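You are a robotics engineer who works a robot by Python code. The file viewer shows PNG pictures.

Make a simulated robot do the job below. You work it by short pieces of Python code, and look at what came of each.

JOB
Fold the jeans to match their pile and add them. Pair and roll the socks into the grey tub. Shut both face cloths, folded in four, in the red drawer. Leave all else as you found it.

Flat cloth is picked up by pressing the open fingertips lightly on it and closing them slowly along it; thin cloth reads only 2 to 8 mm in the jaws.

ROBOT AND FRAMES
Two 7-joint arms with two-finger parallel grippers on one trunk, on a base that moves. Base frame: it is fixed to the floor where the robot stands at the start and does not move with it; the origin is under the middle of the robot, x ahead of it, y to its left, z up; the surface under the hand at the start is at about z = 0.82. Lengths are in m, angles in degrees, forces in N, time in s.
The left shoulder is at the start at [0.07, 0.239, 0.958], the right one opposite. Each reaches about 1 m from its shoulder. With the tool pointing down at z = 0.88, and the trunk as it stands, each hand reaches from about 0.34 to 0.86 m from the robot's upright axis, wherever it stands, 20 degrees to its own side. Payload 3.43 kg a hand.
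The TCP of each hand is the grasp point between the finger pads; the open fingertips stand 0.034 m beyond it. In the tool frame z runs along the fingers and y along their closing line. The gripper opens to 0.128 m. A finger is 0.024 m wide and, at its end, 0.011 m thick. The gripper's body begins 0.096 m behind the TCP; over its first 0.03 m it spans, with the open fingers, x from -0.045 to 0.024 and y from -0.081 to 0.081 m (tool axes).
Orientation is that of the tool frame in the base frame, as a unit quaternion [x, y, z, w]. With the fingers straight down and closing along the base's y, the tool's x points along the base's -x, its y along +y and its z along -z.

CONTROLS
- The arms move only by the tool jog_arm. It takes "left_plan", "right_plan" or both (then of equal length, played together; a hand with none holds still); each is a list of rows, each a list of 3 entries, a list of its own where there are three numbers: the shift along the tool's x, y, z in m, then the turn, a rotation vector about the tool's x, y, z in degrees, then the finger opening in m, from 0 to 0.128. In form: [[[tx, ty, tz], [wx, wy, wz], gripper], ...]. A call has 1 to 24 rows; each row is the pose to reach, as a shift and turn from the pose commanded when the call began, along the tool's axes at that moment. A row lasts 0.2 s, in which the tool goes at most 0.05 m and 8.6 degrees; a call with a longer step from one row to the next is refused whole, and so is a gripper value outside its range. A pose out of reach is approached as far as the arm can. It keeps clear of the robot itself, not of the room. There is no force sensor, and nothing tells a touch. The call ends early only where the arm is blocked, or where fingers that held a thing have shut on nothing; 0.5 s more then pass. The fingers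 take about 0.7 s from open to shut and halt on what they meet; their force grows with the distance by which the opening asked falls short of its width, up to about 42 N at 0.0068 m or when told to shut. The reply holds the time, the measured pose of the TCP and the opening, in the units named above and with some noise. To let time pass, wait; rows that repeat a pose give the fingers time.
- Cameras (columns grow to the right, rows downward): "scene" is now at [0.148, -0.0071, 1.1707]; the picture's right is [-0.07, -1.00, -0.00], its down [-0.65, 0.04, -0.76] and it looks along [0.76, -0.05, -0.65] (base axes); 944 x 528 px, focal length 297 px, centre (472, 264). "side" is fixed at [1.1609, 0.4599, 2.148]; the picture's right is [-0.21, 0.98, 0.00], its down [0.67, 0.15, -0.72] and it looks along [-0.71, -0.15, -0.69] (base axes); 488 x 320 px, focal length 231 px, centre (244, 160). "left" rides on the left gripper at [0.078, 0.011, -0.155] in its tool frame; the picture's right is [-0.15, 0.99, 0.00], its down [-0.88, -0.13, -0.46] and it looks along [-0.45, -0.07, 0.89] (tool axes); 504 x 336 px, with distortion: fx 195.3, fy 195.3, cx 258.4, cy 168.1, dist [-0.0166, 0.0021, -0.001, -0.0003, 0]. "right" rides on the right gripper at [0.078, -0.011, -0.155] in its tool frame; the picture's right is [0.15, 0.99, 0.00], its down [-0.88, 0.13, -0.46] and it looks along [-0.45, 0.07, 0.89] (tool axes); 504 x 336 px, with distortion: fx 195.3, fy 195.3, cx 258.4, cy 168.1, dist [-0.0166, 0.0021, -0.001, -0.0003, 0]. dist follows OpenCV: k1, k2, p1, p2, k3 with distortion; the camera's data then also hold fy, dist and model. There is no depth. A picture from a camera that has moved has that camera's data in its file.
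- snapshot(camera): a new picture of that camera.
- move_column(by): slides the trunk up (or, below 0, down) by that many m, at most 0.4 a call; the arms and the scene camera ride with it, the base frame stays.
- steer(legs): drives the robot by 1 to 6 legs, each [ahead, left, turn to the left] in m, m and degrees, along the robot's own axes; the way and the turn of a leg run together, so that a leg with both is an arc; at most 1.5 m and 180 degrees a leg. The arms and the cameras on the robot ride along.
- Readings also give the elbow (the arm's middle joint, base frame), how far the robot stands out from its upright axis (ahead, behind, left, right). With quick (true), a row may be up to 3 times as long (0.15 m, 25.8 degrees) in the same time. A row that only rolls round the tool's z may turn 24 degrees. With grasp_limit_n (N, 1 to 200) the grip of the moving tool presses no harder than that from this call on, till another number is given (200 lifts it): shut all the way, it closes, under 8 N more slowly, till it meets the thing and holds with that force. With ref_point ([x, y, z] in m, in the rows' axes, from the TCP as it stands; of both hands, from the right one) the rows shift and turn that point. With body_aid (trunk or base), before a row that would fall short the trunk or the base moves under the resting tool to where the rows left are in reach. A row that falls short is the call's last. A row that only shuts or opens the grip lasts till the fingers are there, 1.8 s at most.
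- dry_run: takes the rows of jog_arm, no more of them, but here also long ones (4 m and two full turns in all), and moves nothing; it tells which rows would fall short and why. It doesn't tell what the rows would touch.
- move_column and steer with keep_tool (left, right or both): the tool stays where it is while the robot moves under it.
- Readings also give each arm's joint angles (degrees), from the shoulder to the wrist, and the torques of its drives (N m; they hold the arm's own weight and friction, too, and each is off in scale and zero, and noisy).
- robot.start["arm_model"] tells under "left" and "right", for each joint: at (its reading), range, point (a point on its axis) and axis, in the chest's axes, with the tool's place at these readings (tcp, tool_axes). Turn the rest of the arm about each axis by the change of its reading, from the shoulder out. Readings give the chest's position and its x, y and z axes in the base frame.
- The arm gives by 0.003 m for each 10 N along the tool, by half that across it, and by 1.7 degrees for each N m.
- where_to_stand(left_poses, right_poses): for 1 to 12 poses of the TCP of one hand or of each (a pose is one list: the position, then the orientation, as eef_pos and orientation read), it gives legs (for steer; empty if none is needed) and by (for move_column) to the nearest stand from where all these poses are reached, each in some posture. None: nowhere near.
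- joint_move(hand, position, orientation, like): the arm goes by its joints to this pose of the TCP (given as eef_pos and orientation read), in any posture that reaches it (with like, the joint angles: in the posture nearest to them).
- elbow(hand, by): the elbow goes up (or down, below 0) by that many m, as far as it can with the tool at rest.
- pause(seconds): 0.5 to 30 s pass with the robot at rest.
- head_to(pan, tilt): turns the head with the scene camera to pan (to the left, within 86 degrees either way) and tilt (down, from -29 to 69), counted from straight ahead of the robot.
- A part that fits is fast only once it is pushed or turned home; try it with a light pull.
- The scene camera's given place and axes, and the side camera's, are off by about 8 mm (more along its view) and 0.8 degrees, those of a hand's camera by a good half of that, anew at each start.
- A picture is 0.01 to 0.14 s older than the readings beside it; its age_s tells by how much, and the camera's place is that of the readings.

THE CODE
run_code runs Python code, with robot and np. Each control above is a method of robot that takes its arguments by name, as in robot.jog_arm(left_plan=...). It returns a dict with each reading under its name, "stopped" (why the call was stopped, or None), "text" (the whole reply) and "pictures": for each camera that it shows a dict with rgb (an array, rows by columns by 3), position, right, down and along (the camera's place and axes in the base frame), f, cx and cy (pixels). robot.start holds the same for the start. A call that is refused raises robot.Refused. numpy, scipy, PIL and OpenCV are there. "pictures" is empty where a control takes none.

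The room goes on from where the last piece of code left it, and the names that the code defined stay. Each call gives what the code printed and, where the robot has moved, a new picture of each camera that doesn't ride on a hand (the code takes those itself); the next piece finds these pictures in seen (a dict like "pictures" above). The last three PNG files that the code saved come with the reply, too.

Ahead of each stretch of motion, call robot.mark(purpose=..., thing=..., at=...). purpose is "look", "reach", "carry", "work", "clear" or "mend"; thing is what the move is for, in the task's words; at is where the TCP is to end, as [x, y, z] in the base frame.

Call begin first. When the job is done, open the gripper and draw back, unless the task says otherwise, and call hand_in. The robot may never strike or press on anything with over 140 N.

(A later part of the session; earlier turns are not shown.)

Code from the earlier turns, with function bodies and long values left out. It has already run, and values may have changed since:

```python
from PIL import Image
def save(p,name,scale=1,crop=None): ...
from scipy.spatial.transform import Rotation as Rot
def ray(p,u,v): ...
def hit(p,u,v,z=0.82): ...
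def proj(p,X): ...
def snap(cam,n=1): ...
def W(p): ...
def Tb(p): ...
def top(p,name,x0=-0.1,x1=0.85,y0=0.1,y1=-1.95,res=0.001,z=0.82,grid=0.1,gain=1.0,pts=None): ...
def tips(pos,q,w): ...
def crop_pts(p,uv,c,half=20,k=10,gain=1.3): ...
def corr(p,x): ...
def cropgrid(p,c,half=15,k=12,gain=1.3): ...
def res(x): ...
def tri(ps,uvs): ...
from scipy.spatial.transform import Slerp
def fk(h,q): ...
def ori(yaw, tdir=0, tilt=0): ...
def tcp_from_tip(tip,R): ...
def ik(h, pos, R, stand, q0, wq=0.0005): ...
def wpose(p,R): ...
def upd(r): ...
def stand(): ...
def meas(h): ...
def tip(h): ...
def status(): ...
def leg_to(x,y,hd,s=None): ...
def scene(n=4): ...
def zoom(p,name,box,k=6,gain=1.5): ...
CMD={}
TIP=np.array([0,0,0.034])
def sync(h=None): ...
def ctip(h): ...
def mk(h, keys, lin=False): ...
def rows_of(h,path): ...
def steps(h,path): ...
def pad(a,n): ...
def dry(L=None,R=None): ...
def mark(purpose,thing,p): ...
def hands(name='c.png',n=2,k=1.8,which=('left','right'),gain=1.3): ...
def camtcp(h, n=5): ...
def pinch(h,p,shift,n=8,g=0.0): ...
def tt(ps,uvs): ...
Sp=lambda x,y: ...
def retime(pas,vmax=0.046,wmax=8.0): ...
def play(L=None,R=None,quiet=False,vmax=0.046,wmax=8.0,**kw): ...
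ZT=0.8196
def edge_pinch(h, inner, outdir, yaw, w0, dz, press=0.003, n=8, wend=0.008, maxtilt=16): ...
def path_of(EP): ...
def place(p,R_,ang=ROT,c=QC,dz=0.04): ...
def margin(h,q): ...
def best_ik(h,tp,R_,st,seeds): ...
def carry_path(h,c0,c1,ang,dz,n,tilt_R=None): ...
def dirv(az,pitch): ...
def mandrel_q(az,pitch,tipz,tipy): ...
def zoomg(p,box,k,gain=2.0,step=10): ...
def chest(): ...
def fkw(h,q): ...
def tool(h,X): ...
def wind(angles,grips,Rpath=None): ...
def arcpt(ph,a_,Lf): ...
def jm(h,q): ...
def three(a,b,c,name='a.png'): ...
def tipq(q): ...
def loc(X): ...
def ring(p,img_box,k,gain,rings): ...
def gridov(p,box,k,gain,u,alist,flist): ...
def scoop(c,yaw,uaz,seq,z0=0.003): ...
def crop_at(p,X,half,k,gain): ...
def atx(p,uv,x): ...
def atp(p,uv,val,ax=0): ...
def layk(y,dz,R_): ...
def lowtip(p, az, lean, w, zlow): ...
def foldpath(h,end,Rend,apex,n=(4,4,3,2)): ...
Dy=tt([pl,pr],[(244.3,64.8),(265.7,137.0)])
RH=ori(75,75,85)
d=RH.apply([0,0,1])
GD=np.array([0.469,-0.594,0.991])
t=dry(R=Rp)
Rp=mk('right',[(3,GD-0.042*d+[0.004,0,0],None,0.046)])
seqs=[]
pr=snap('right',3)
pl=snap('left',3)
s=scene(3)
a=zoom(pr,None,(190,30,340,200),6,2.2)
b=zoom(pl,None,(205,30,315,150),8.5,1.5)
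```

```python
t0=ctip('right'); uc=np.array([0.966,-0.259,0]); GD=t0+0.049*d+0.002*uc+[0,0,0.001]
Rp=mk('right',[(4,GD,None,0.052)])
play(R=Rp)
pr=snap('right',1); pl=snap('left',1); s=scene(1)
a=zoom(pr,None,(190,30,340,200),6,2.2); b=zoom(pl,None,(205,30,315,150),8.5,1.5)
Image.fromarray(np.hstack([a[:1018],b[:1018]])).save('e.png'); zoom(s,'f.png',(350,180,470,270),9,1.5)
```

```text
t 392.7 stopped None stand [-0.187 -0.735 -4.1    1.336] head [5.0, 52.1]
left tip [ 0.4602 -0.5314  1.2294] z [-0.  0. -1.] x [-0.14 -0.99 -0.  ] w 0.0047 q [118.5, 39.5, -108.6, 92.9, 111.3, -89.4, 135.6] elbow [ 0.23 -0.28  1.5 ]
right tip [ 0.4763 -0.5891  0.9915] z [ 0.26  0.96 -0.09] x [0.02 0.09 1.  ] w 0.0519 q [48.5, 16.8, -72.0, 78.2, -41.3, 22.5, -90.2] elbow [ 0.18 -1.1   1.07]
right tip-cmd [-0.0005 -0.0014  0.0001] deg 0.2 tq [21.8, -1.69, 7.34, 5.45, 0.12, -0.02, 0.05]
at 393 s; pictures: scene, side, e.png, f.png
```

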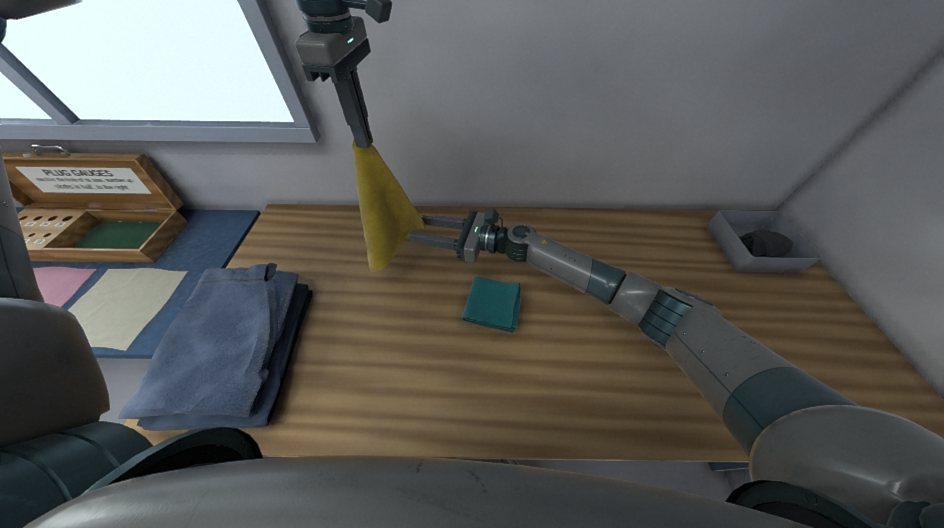

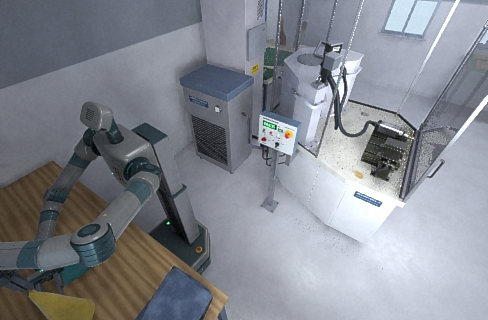

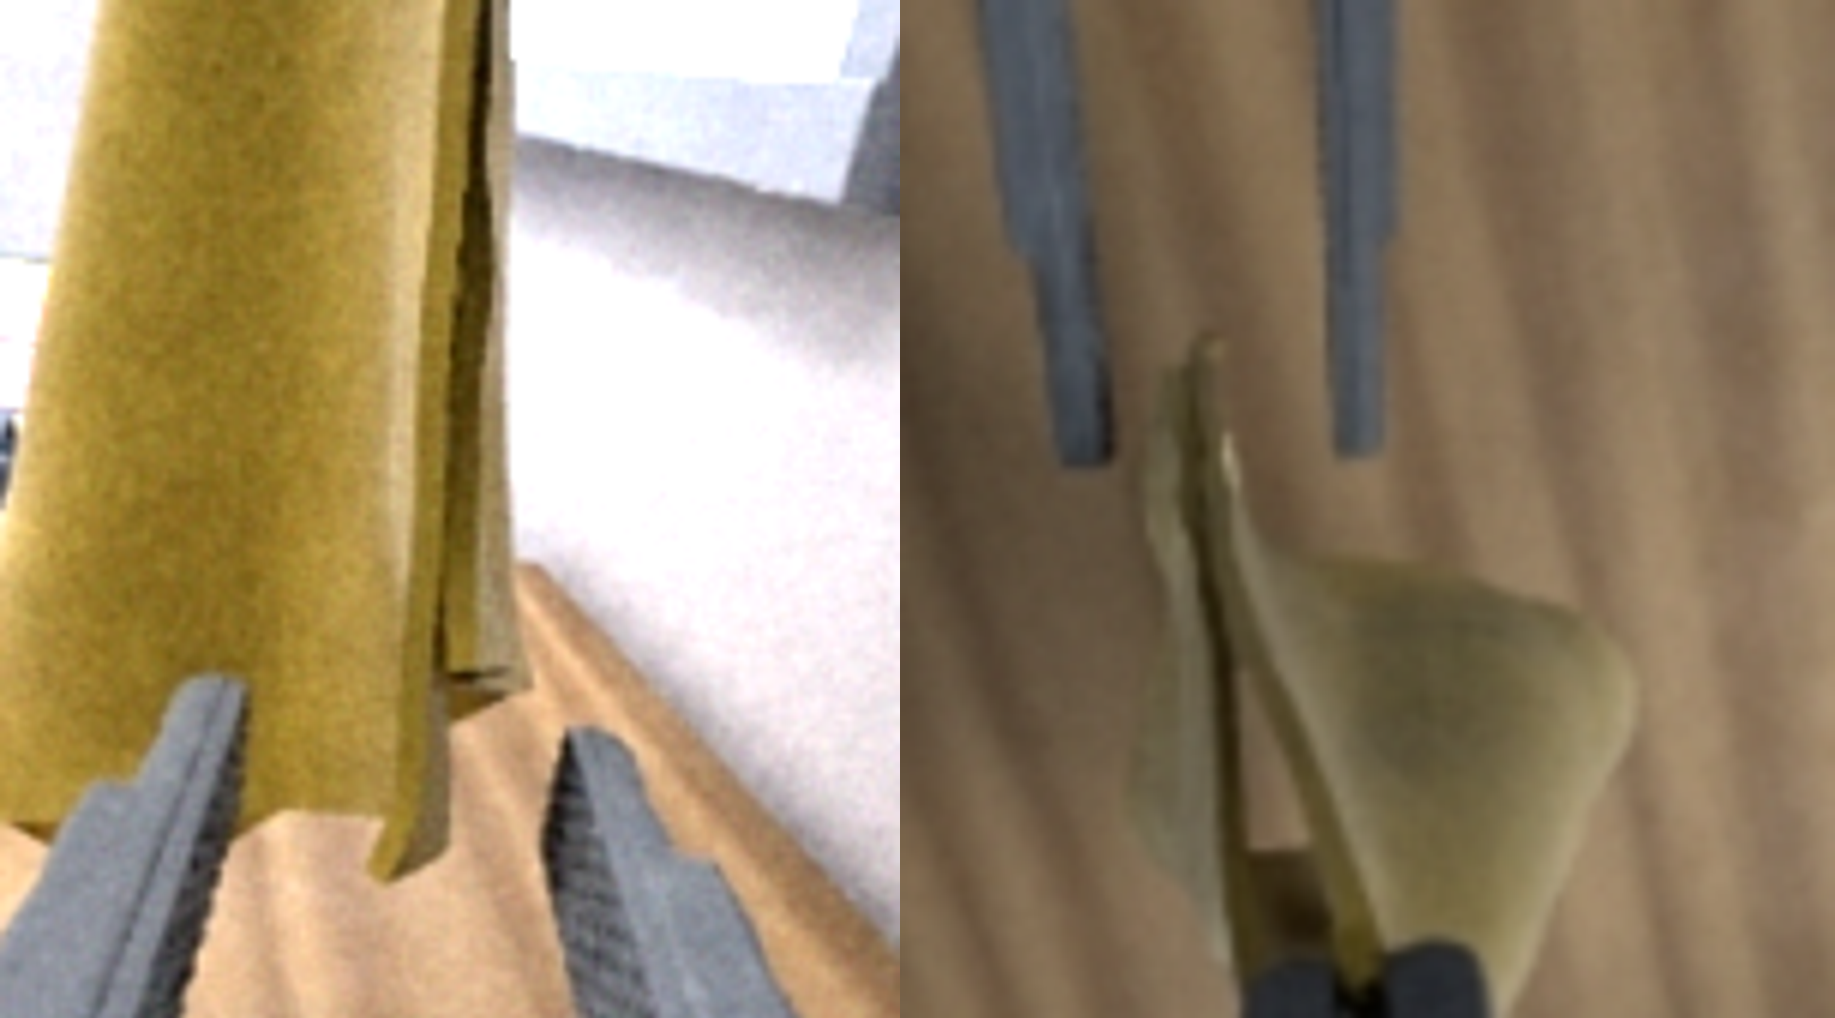

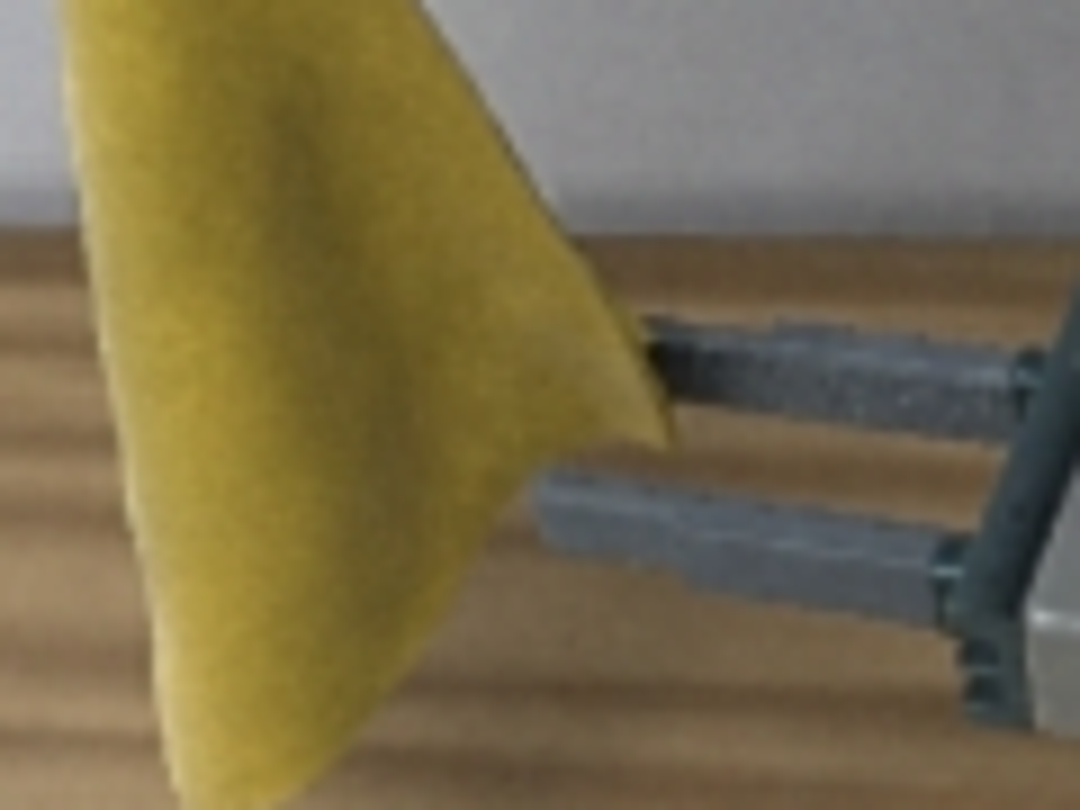

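```python
Rp=mk('right',[(4,GD+[0,0,0.003]+0.003*d,None,0.0),(1,None,None,0.0)],lin=True)
play(R=Rp)
pr=snap('right',1); s=scene(1)
zoom(pr,'e.png',(190,30,340,200),6,2.2); zoom(s,'f.png',(350,180,470,270),9,1.5)
```

```text
t 395.0 stopped None stand [-0.187 -0.735 -4.1    1.337] head [5.0, 52.1]
left tip [ 0.4601 -0.5318  1.2294] z [-0.  0. -1.] x [-0.14 -0.99 -0.  ] w 0.0047 q [118.4, 39.5, -108.6, 92.9, 111.3, -89.3, 135.6] elbow [ 0.23 -0.28  1.5 ]
right tip [ 0.4769 -0.5866  0.994 ] z [ 0.26  0.96 -0.09] x [0.02 0.08 1.  ] w 0.0027 q [49.1, 16.7, -72.8, 78.2, -39.7, 21.8, -91.2] elbow [ 0.18 -1.1   1.07]
right tip-cmd [-0.0006 -0.0017 -0.0001] deg 0.09 tq [21.43, -1.62, 7.85, 5.06, 0.26, 0.13, -0.03]
at 395 s; pictures: scene, side, e.png, f.png
```

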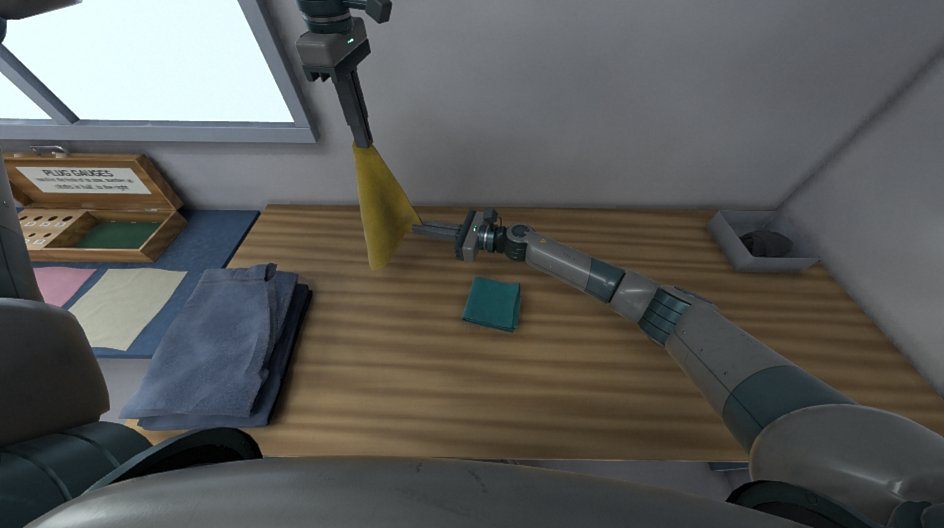

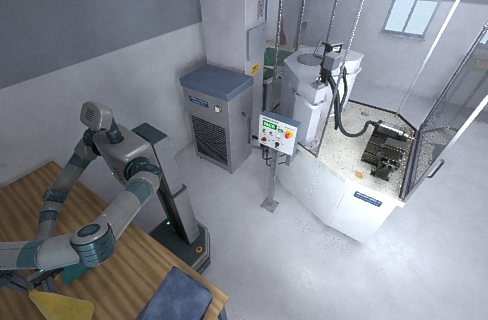

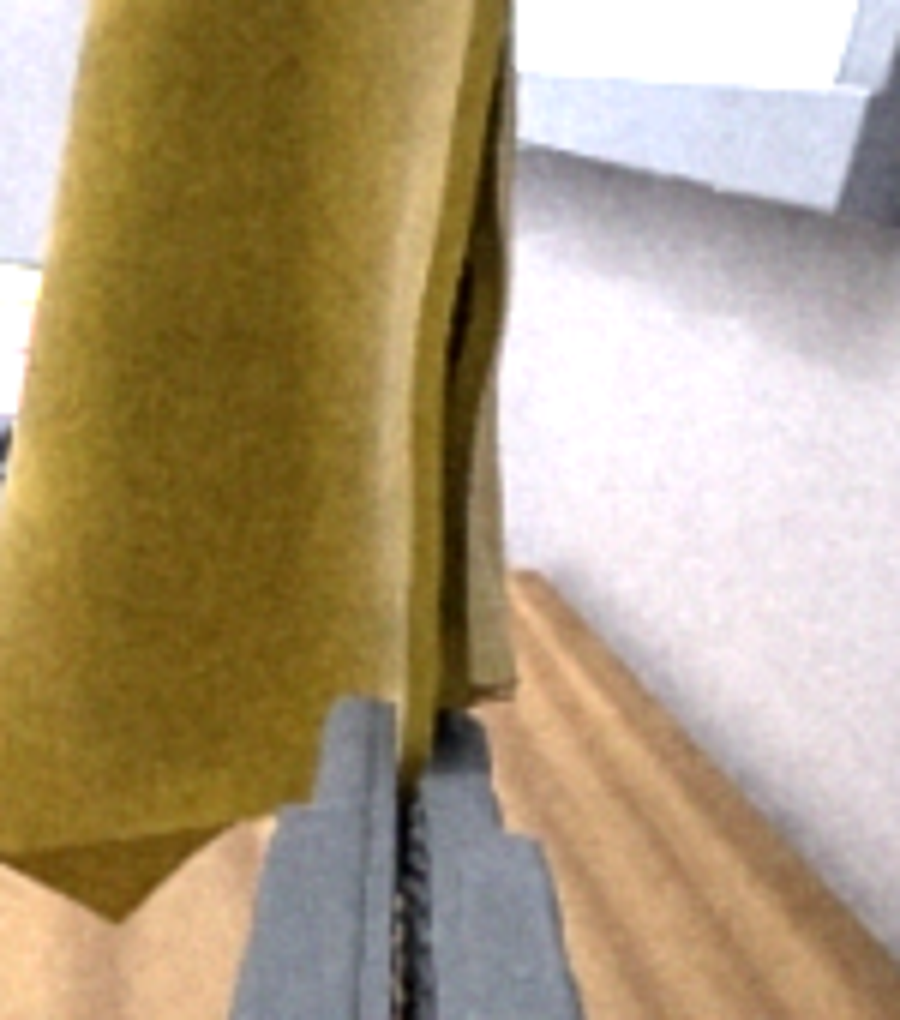

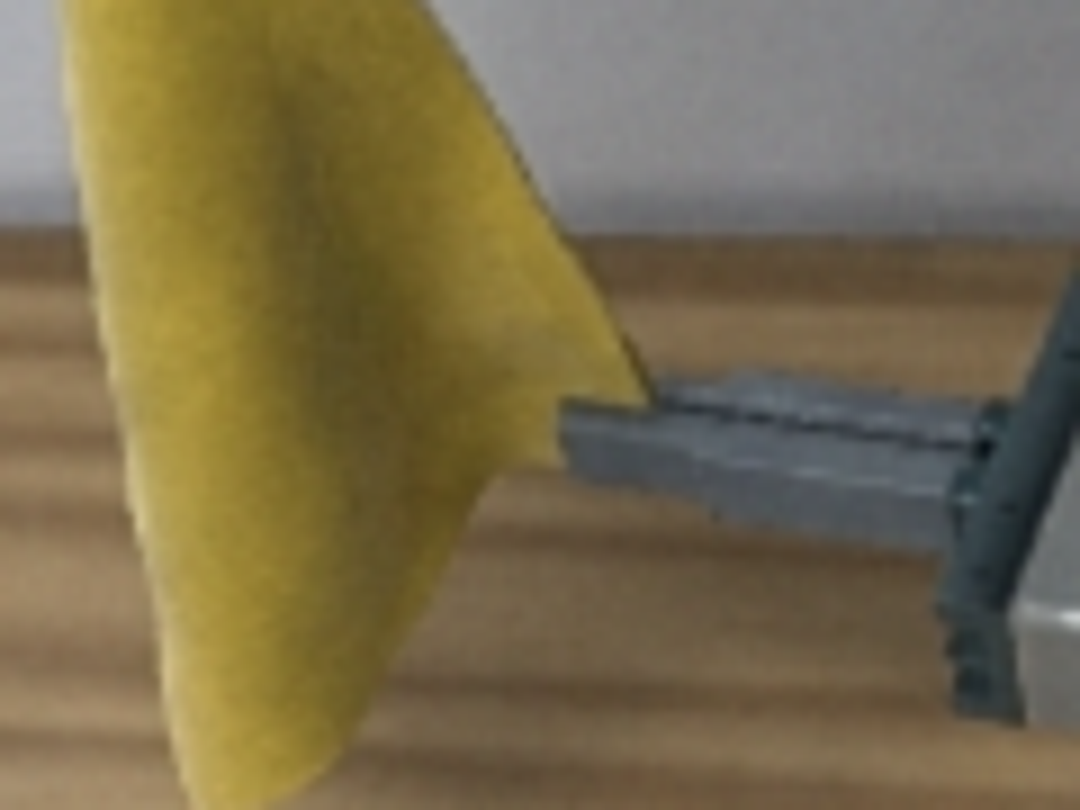

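```python
tl=ctip('left'); tr=ctip('right'); RL0=CMD['left'][1]; RR0=CMD['right'][1]
TL1=np.array([0.38,-0.445,ZT+0.35]); RL1=ori(268,-92,38); RR1=ori(88,88,10)
Lp=[];Rp=[]; n=13
v0=tr-tl; a0=np.arctan2(-v0[1],-v0[2]); r0=np.hypot(v0[1],v0[2])
for s_ in np.linspace(0,1,n+1)[1:]:
    e=s_*s_*(3-2*s_)*0.6+0.4*s_
    a=a0+(np.radians(88)-a0)*e; r_=r0-0.010*np.sin(np.pi*e)-0.013*e
    c=tl+(TL1-tl)*e; p2=c+r_*np.array([0,-np.sin(a),-np.cos(a)])+[v0[0]*(1-e)-0.008*e,0,0]
    Rl=Slerp([0,1],Rot.concatenate([RL0,RL1]))(e); Rr=Slerp([0,1],Rot.concatenate([RR0,RR1]))(e)
    Lp.append((c-Rl.apply(TIP),Rl,0.0)); Rp.append((p2-Rr.apply(TIP),Rr,0.0))
t=dry(Lp,Rp)
if 'every row' in t:
    mark('work','spread the yellow face cloth',TL1)
    play(Lp,Rp)
    for i in range(3): scene(1)
    s=scene(2); ps=hands('e.png',1,1.8,gain=1.4); zoom(s,'f.png',(240,100,520,340),4,1.6)
```

```text
left max step [0.015 3.84 ] rows 13
right max step [0.024 7.585] rows 13
every row is in reach
t 399.6 stopped None stand [-0.187 -0.735 -4.1    1.338] head [5.0, 52.1]
left tip [ 0.3802 -0.4467  1.1697] z [-0.02 -0.61 -0.79] x [-0.02 -0.79  0.61] w 0.0047 q [106.0, 72.2, -102.9, 103.2, 128.1, -71.6, 117.6] elbow [ 0.09 -0.12  1.38]
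right tip [ 0.3711 -0.6759  1.162 ] z [ 0.01  0.17 -0.99] x [0.04 0.98 0.17] w 0.0027 q [132.7, -3.3, -133.7, 95.4, -32.5, 44.6, -33.3] elbow [ 0.2  -0.96  1.61]
left tip-cmd [ 0.0002 -0.0017  0.0001] deg 0.21 tq [14.9, -3.84, 10.99, -1.25, 0.45, 0.46, 0.03]
right tip-cmd [-0.0009 -0.0023  0.0004] deg 0.38 tq [20.54, 6.18, 4.58, -5.38, -0.1, -0.18, -0.05]
at 401 s; pictures: scene, side, e.png, f.png
```

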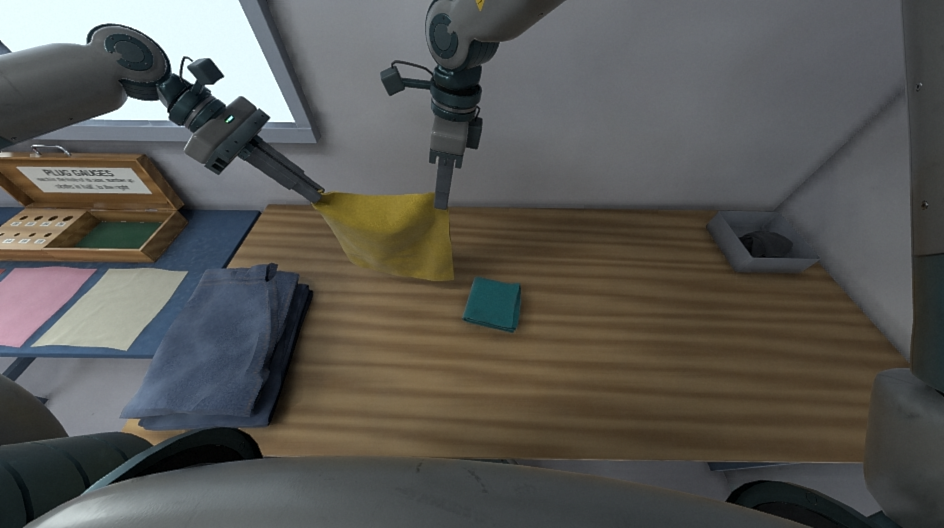

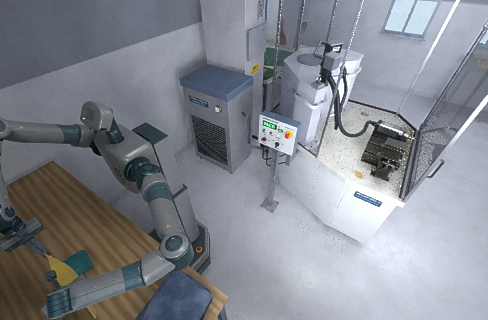

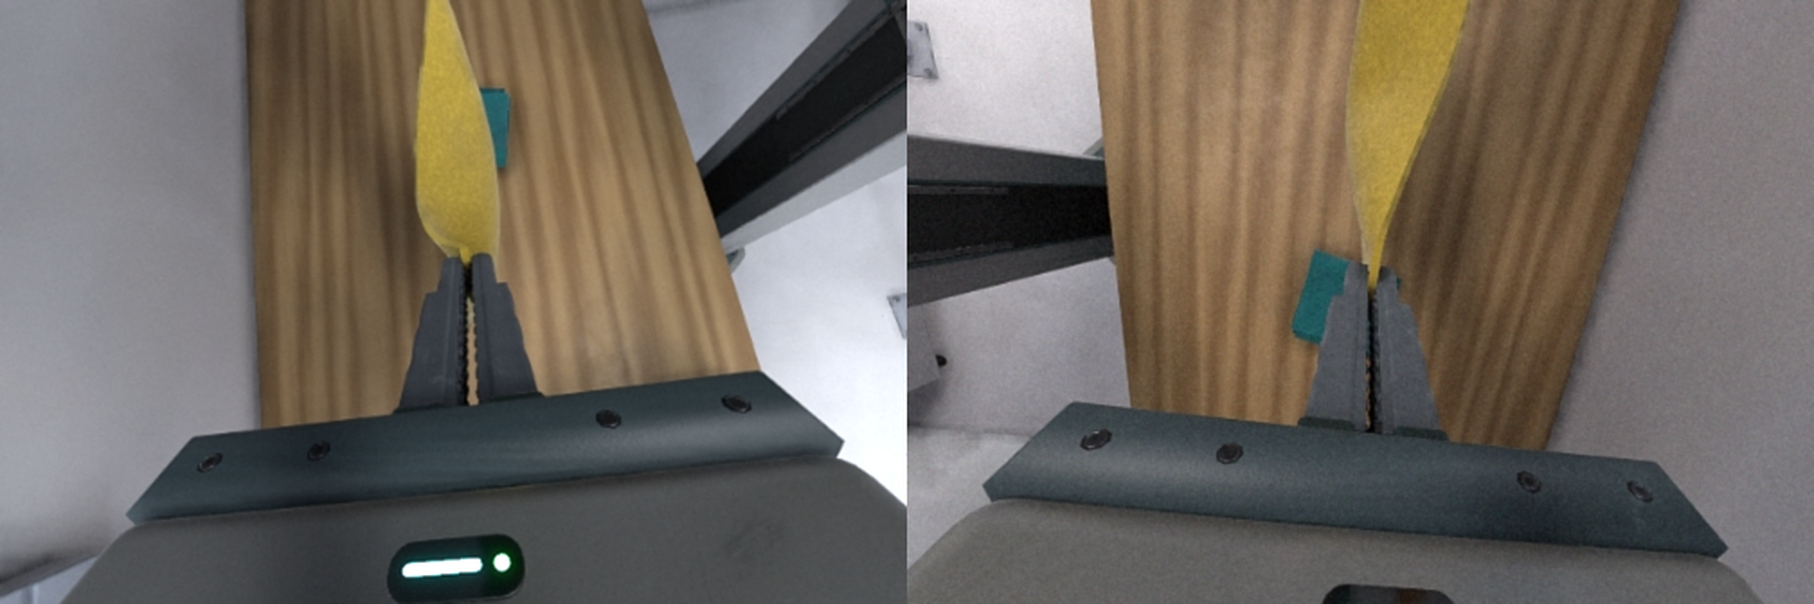

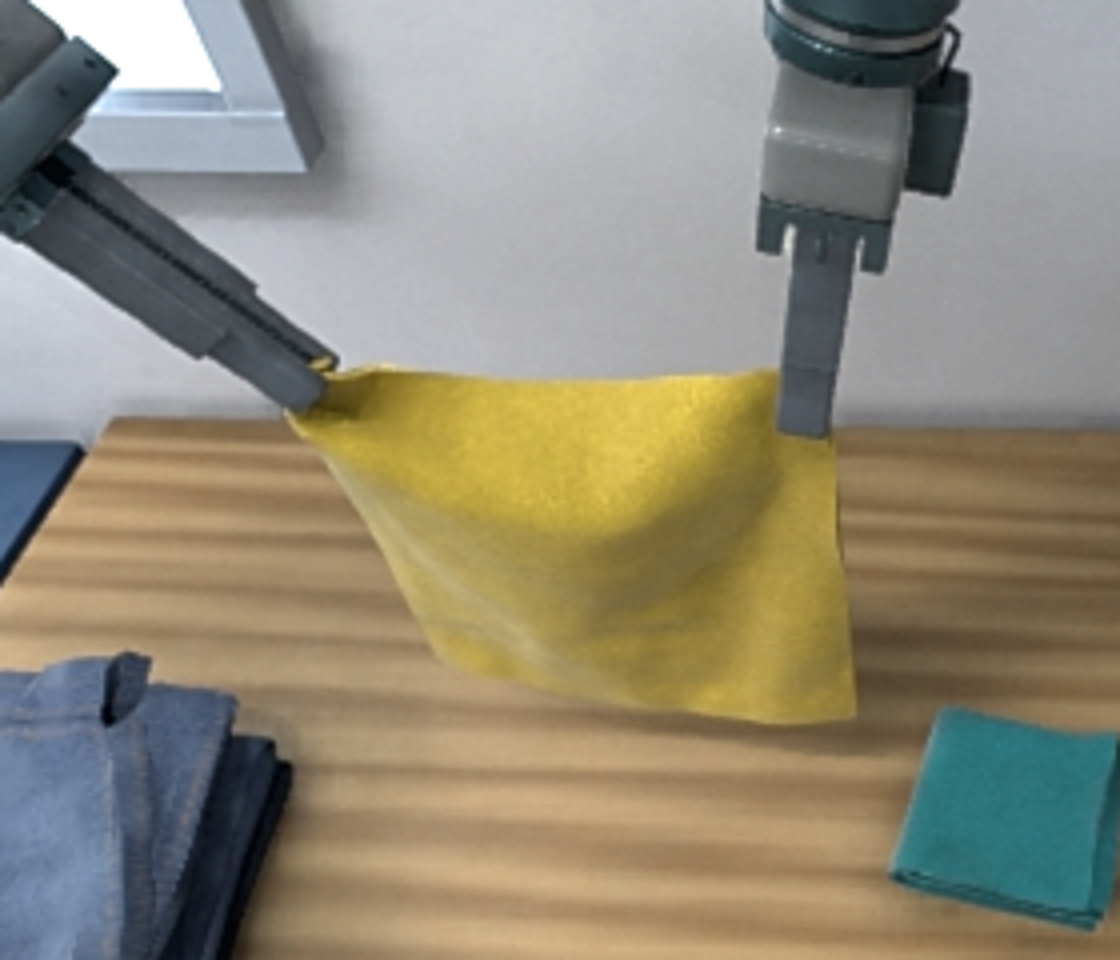

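```python
def layk2(y,dz,R1,R2): return [(6,[0.235,y,ZT+0.285+dz],R1,None),(2,[0.25,y,ZT+0.235+dz],None,None),(4,[0.365,y,ZT+0.125+dz],None,None),(3,[0.44,y,ZT+0.06+dz],R2,None)]
Lp=mk('left',layk2(-0.432,0.004,ori(270,-90,38),ori(270,-90,32))); Rp=mk('right',layk2(-0.671,0.0,ori(90,90,8),ori(90,90,5)))
t=dry(Lp,Rp)
if 'every row' in t:
    mark('work','fold the yellow face cloth in half',[0.44,-0.432,ZT+0.064])
    play(Lp,Rp)
    s=scene(3); ps=hands('e.png',2,1.8,gain=1.4); top(s,'f.png',0.14,0.54,-0.34,-0.76,0.0005,ZT+0.004,0.02,1.4)
```

```text
left max step [0.044 2.   ] rows 15
right max step [0.044 1.   ] rows 15
every row is in reach
t 405.0 stopped None stand [-0.187 -0.735 -4.1    1.337] head [5.0, 52.1]
left tip [ 0.4402 -0.4339  0.8835] z [ 0.   -0.53 -0.85] x [ 0.   -0.85  0.53] w 0.0047 q [82.7, 58.2, -115.0, 83.7, 127.2, -47.5, 97.3] elbow [ 0.17 -0.17  1.29]
right tip [ 0.4391 -0.6734  0.879 ] z [ 0.    0.09 -1.  ] x [-0.    1.    0.09] w 0.0027 q [92.7, -5.8, -128.3, 71.5, -70.6, 50.1, -24.5] elbow [ 0.29 -0.94  1.34]
left tip-cmd [ 0.0002 -0.0019 -0.0001] deg 0.13 tq [20.3, 3.12, 9.73, -0.69, 0.21, 0.12, 0.02]
right tip-cmd [-0.0009 -0.0024 -0.0006] deg 0.18 tq [24.62, -0.3, 6.86, -2.4, -0.15, 0.14, -0.11]
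at 405 s; pictures: scene, side, e.png, f.png
```

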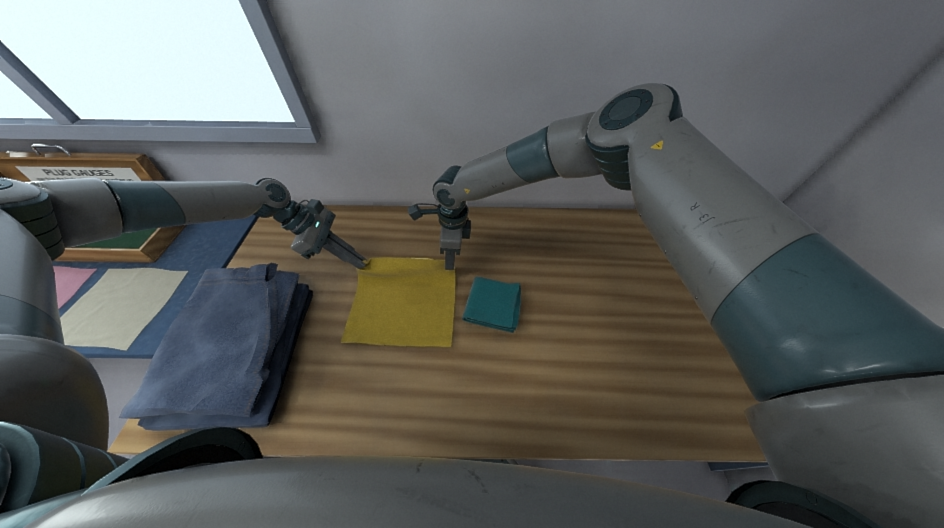

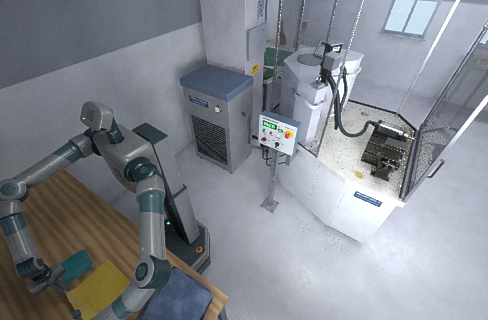

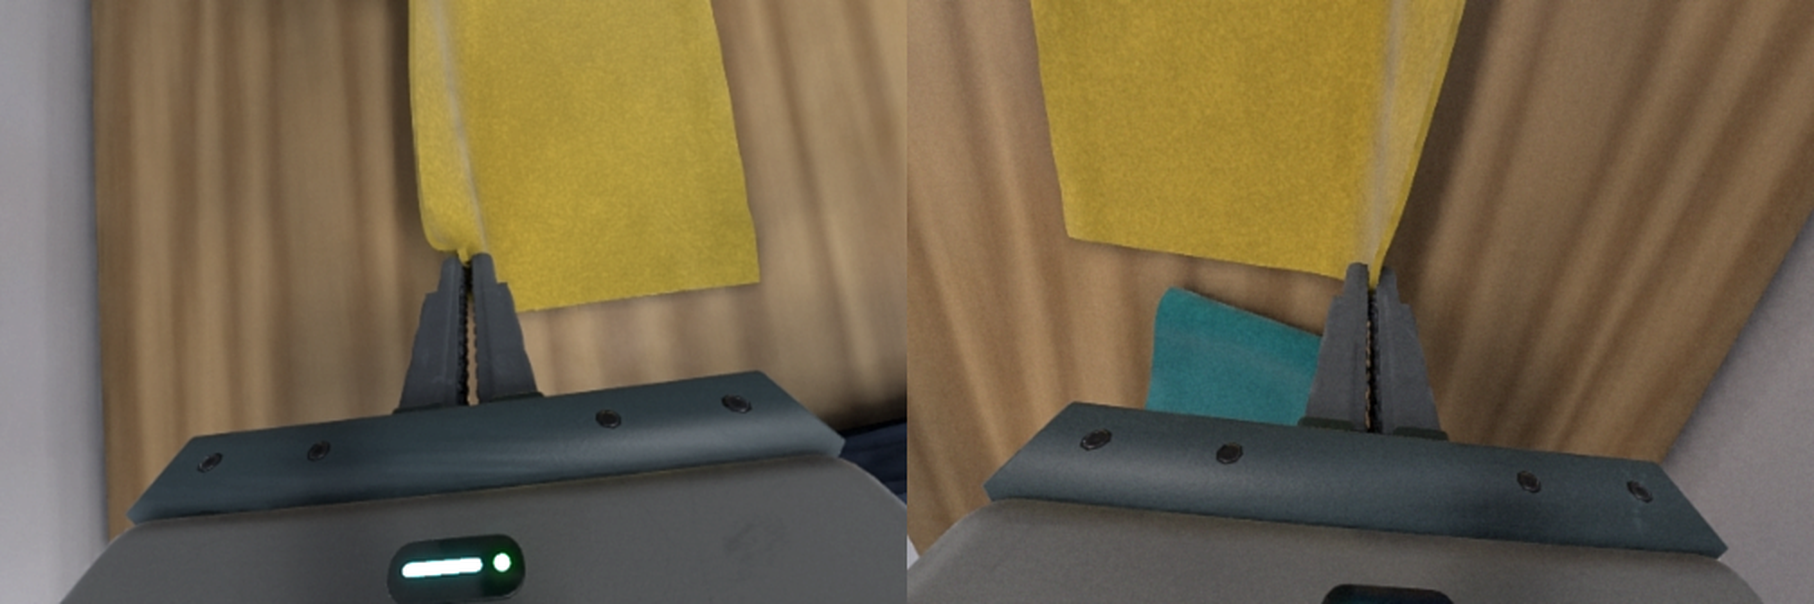

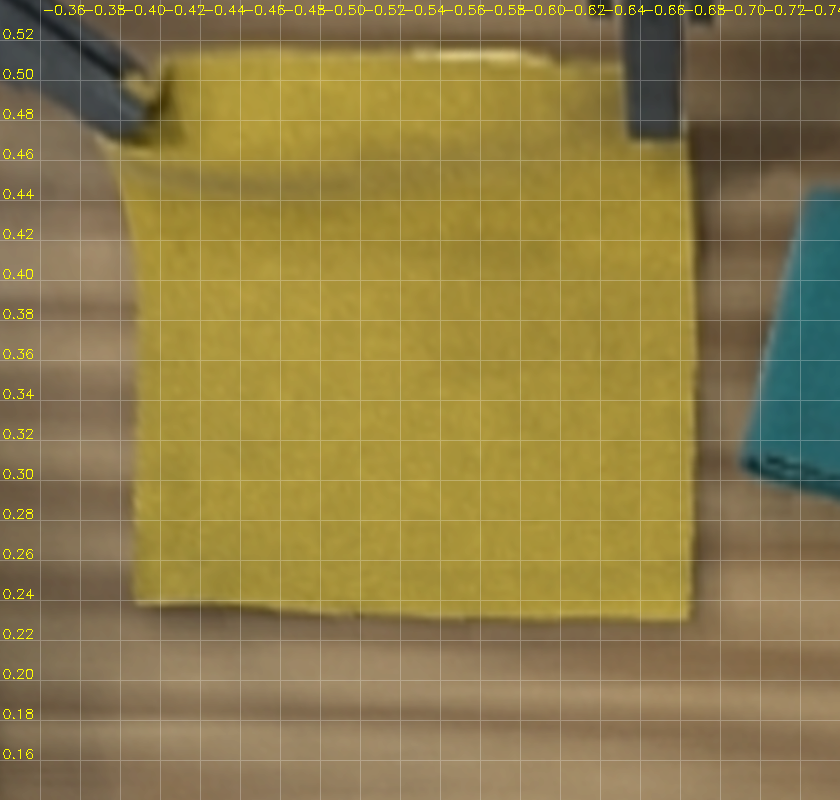

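```python
def Rlean(R_,deg,az=0):
    a=np.radians(az); return Rot.from_rotvec(np.array([np.sin(a),-np.cos(a),0])*np.radians(deg))*R_
EL=np.array([0.257,-0.436,ZT+0.018]); ER=np.array([0.259,-0.671,ZT+0.013])
RLe=Rlean(ori(269,-91,28),14); RRe=Rlean(ori(89,89,3),20)
def fk2(h,end,Rend,dz):
    R0=CMD[h][1]; Rm=lambda f: Slerp([0,1],Rot.concatenate([R0,Rend]))(f); t0=ctip(h); Y=lambda f: t0[1]+(end[1]-t0[1])*f
    return mk(h,[(4,[0.365,Y(0.4),ZT+0.102+dz],Rm(0.4),None),(3,[0.30,Y(0.8),ZT+0.058+dz],Rm(0.8),None),(3,end,Rend,None)])
Lp=fk2('left',EL,RLe,0.006); Rp=fk2('right',ER,RRe,0.0)
t=dry(Lp,Rp)
if 'every row' in t:
    mark('work','fold the yellow face cloth in half',EL)
    play(Lp,Rp)
    s=scene(3); pl=snap('left',2); pr=snap('right',2)
    Image.fromarray(np.hstack([top(p,None,0.18,0.42,-0.37,-0.73,0.00055,ZT+0.006,0.02,1.4) for p in(s,pl,pr)])).save('f.png')
```

```text
left max step [0.03 1.95] rows 10
right max step [0.031 2.681] rows 10
every row is in reach
t 408.2 stopped None stand [-0.187 -0.735 -4.1    1.338] head [5.0, 52.1]
left tip [ 0.2578 -0.4369  0.8382] z [ 0.2  -0.47 -0.86] x [-0.13 -0.88  0.45] w 0.0047 q [74.3, 77.0, -121.9, 120.4, 67.0, -22.6, 137.6] elbow [ 0.04 -0.1   1.29]
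right tip [ 0.2579 -0.6726  0.8334] z [ 0.34  0.05 -0.94] x [0.   1.   0.05] w 0.0027 q [84.3, -6.5, -128.5, 112.4, -132.5, 68.3, 42.9] elbow [ 0.29 -0.94  1.28]
left tip-cmd [ 0.0008 -0.0009  0.0006] deg 0.19 tq [10.52, 5.06, 8.13, 2.06, 0.04, 0.58, -0.03]
right tip-cmd [-0.0011 -0.0016  0.0008] deg 0.15 tq [18.96, -1.41, 6.57, 1.63, -0.18, 0.14, 0.0]
at 408 s; pictures: scene, side, f.png
```

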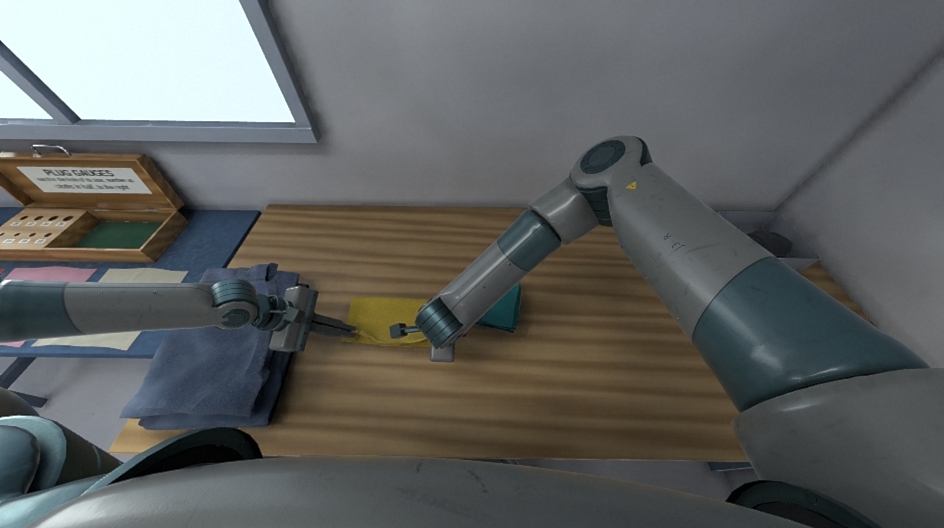

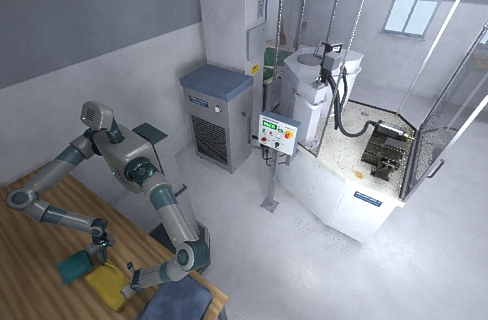

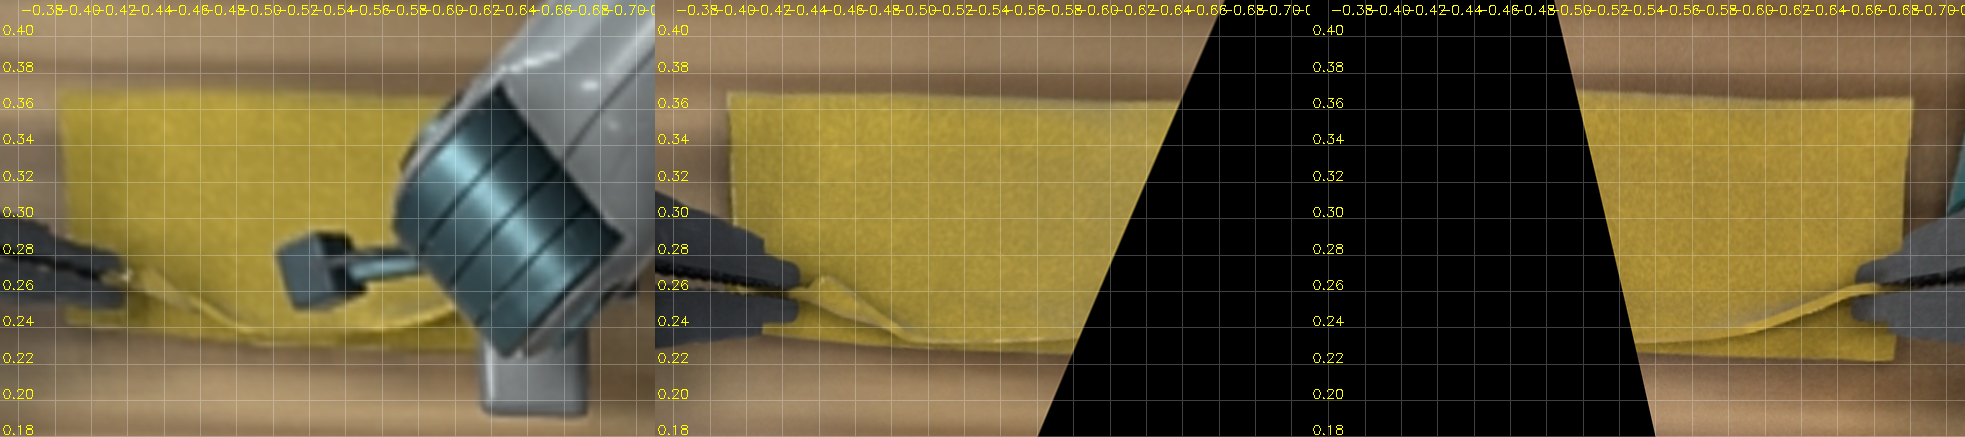

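```python
tl=ctip('left')+[-0.004,0,-0.001]; tr=ctip('right')+[-0.007,0,0]; zl=CMD['left'][1].apply([0,0,1]); zr=CMD['right'][1].apply([0,0,1])
Lp=mk('left',[(2,tl,None,None),(2,tl+[-0.003,0.002,0.004],None,0.026),(3,tl+[-0.03,0.028,0.035],None,0.03),(3,[0.245,-0.42,ZT+0.085],ori(255,-91,14),0.045),(10,[0.295,-0.43,ZT+0.085],ori(180),0.056)])
Rp=mk('right',[(2,tr,None,None),(2,tr+[-0.003,0,0.004],None,0.022),(3,tr-0.055*zr+[-0.012,0,0.0],None,0.03),(13,[0.36,-1.08,1.02],ori(100),0.05)])
t=dry(Lp,Rp)
if 'every row' in t:
    mark('clear','yellow face cloth',[0.295,-0.43,ZT+0.085])
    play(Lp,Rp)
    s=scene(3); pl=snap('left',3)
    Image.fromarray(np.hstack([top(p,None,0.17,0.43,-0.36,-0.74,0.0004,ZT+0.006,0.02,1.4) for p in(s,pl)])).save('f.png')
```

```text
left max step [0.021 7.611] rows 20
right max step [0.06  1.753] rows 20
every row is in reach
t 414.1 stopped None stand [-0.187 -0.735 -4.1    1.339] head [5.0, 52.1]
left tip [ 0.2954 -0.4321  0.905 ] z [-0. -0. -1.] x [-1. -0.  0.] w 0.0558 q [91.8, 61.1, -121.6, 123.0, 73.2, -64.5, 69.9] elbow [ 0.16 -0.16  1.33]
right tip [ 0.3592 -1.0821  1.0202] z [ 0.  0. -1.] x [-0.17  0.98  0.  ] w 0.0499 q [109.8, 48.3, -125.9, 109.5, -84.1, 66.1, -48.2] elbow [ 0.14 -1.31  1.42]
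left tip-cmd [ 0.0004 -0.0021  0.0004] deg 0.24 tq [15.96, 0.38, 8.94, 1.28, -0.16, -0.08, 0.09]
right tip-cmd [-0.0008 -0.0021  0.0002] deg 0.01 tq [19.19, -5.55, 8.21, -1.36, 0.0, 0.05, 0.04]
at 414 s; pictures: scene, side, f.png
```

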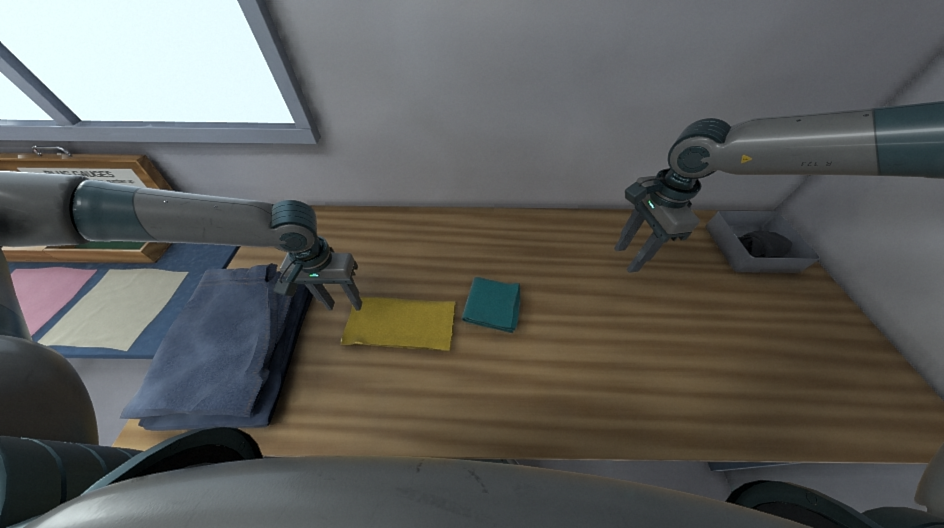

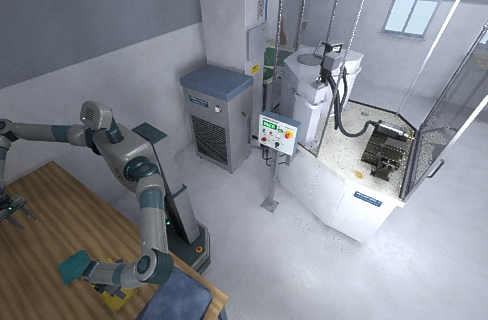

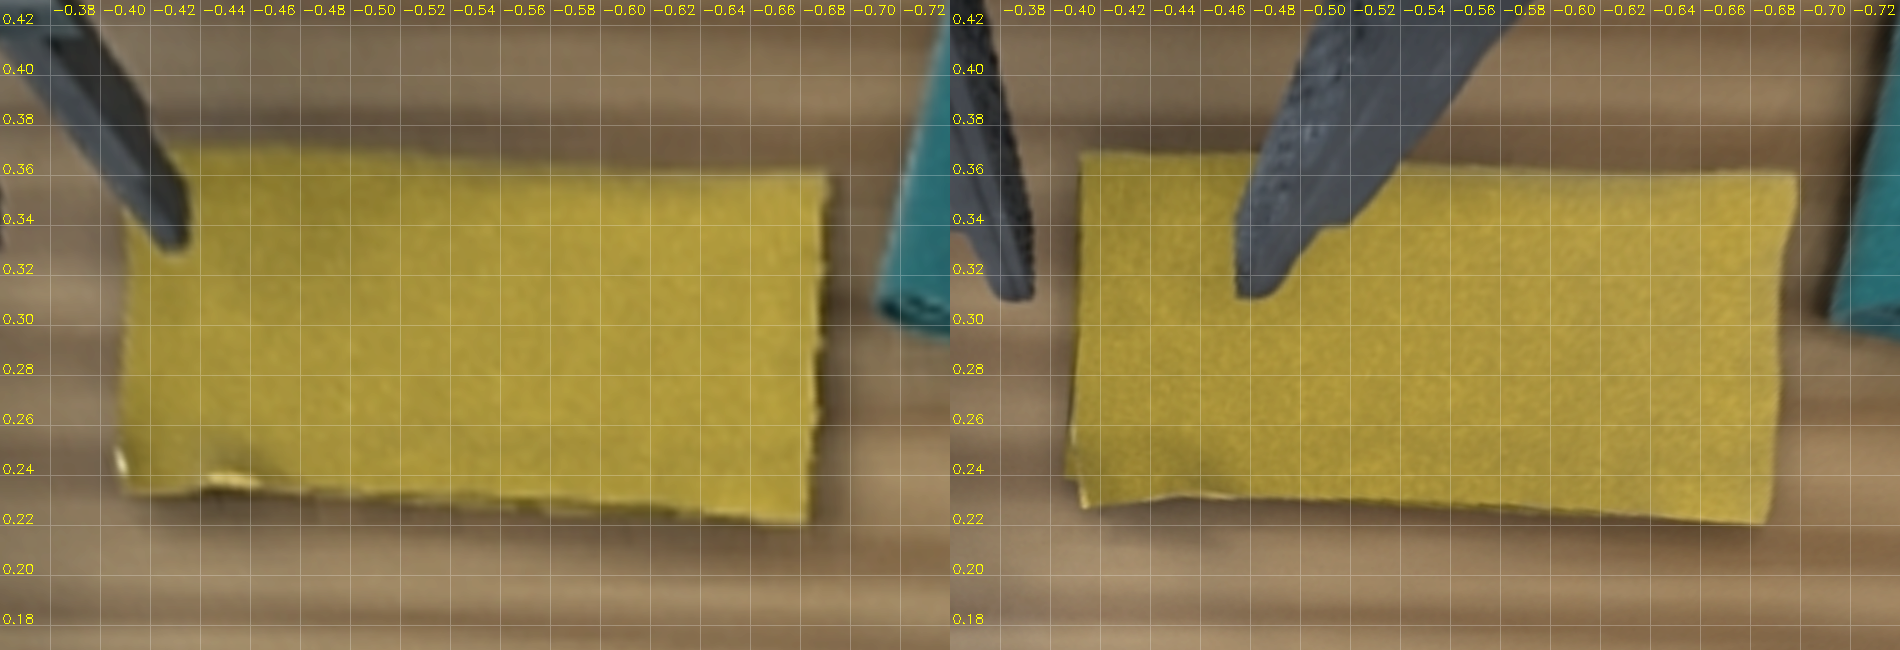

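```python
eS=np.array([np.cos(np.radians(87.7)),np.sin(np.radians(87.7))]); ML=np.array([0.302,-0.410]); MR=np.array([0.291,-0.688])
inner=ML-0.040*eS+[0,0.001]
EP=edge_pinch('left',inner,87.7,177.7,0.054,0.0055,press=0.0008,n=8,wend=0.012,maxtilt=13)
Lp=mk('left',[(3,EP[0][0]+[0,0,0.02],EP[0][1],0.054),(2,EP[0][0],None,None)])
t=dry(Lp+path_of(EP[1:]))
if 'every row' in t:
    mark('reach','yellow face cloth',EP[-1][0])
    play(Lp+path_of(EP[1:]+[EP[-1]]))
    s=scene(2); pl=snap('left',2)
    Image.fromarray(np.hstack([top(p,None,0.17,0.43,-0.36,-0.74,0.0004,ZT+0.006,0.02,1.4) for p in(s,pl)])).save('f.png')
```

```text
left max step [0.026 1.79 ] rows 13
every row is in reach
t 417.0 stopped None stand [-0.187 -0.735 -4.1    1.337] head [5.0, 52.1]
left tip [ 0.302  -0.4431  0.8256] z [-0.01 -0.22 -0.98] x [-1.    0.04 -0.  ] w 0.009 q [81.7, 62.0, -121.8, 112.5, 77.0, -45.3, 54.5] elbow [ 0.15 -0.16  1.29]
right tip [ 0.3591 -1.0816  1.0206] z [ 0.  0. -1.] x [-0.17  0.98  0.  ] w 0.0499 q [109.9, 48.3, -125.8, 109.4, -83.9, 66.3, -48.3] elbow [ 0.14 -1.3   1.42]
left tip-cmd [ 0.0014 -0.      0.0027] deg 0.37 tq [13.28, 0.94, 7.7, 1.09, -0.03, 0.45, 0.1]
at 417 s; pictures: scene, side, f.png
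```

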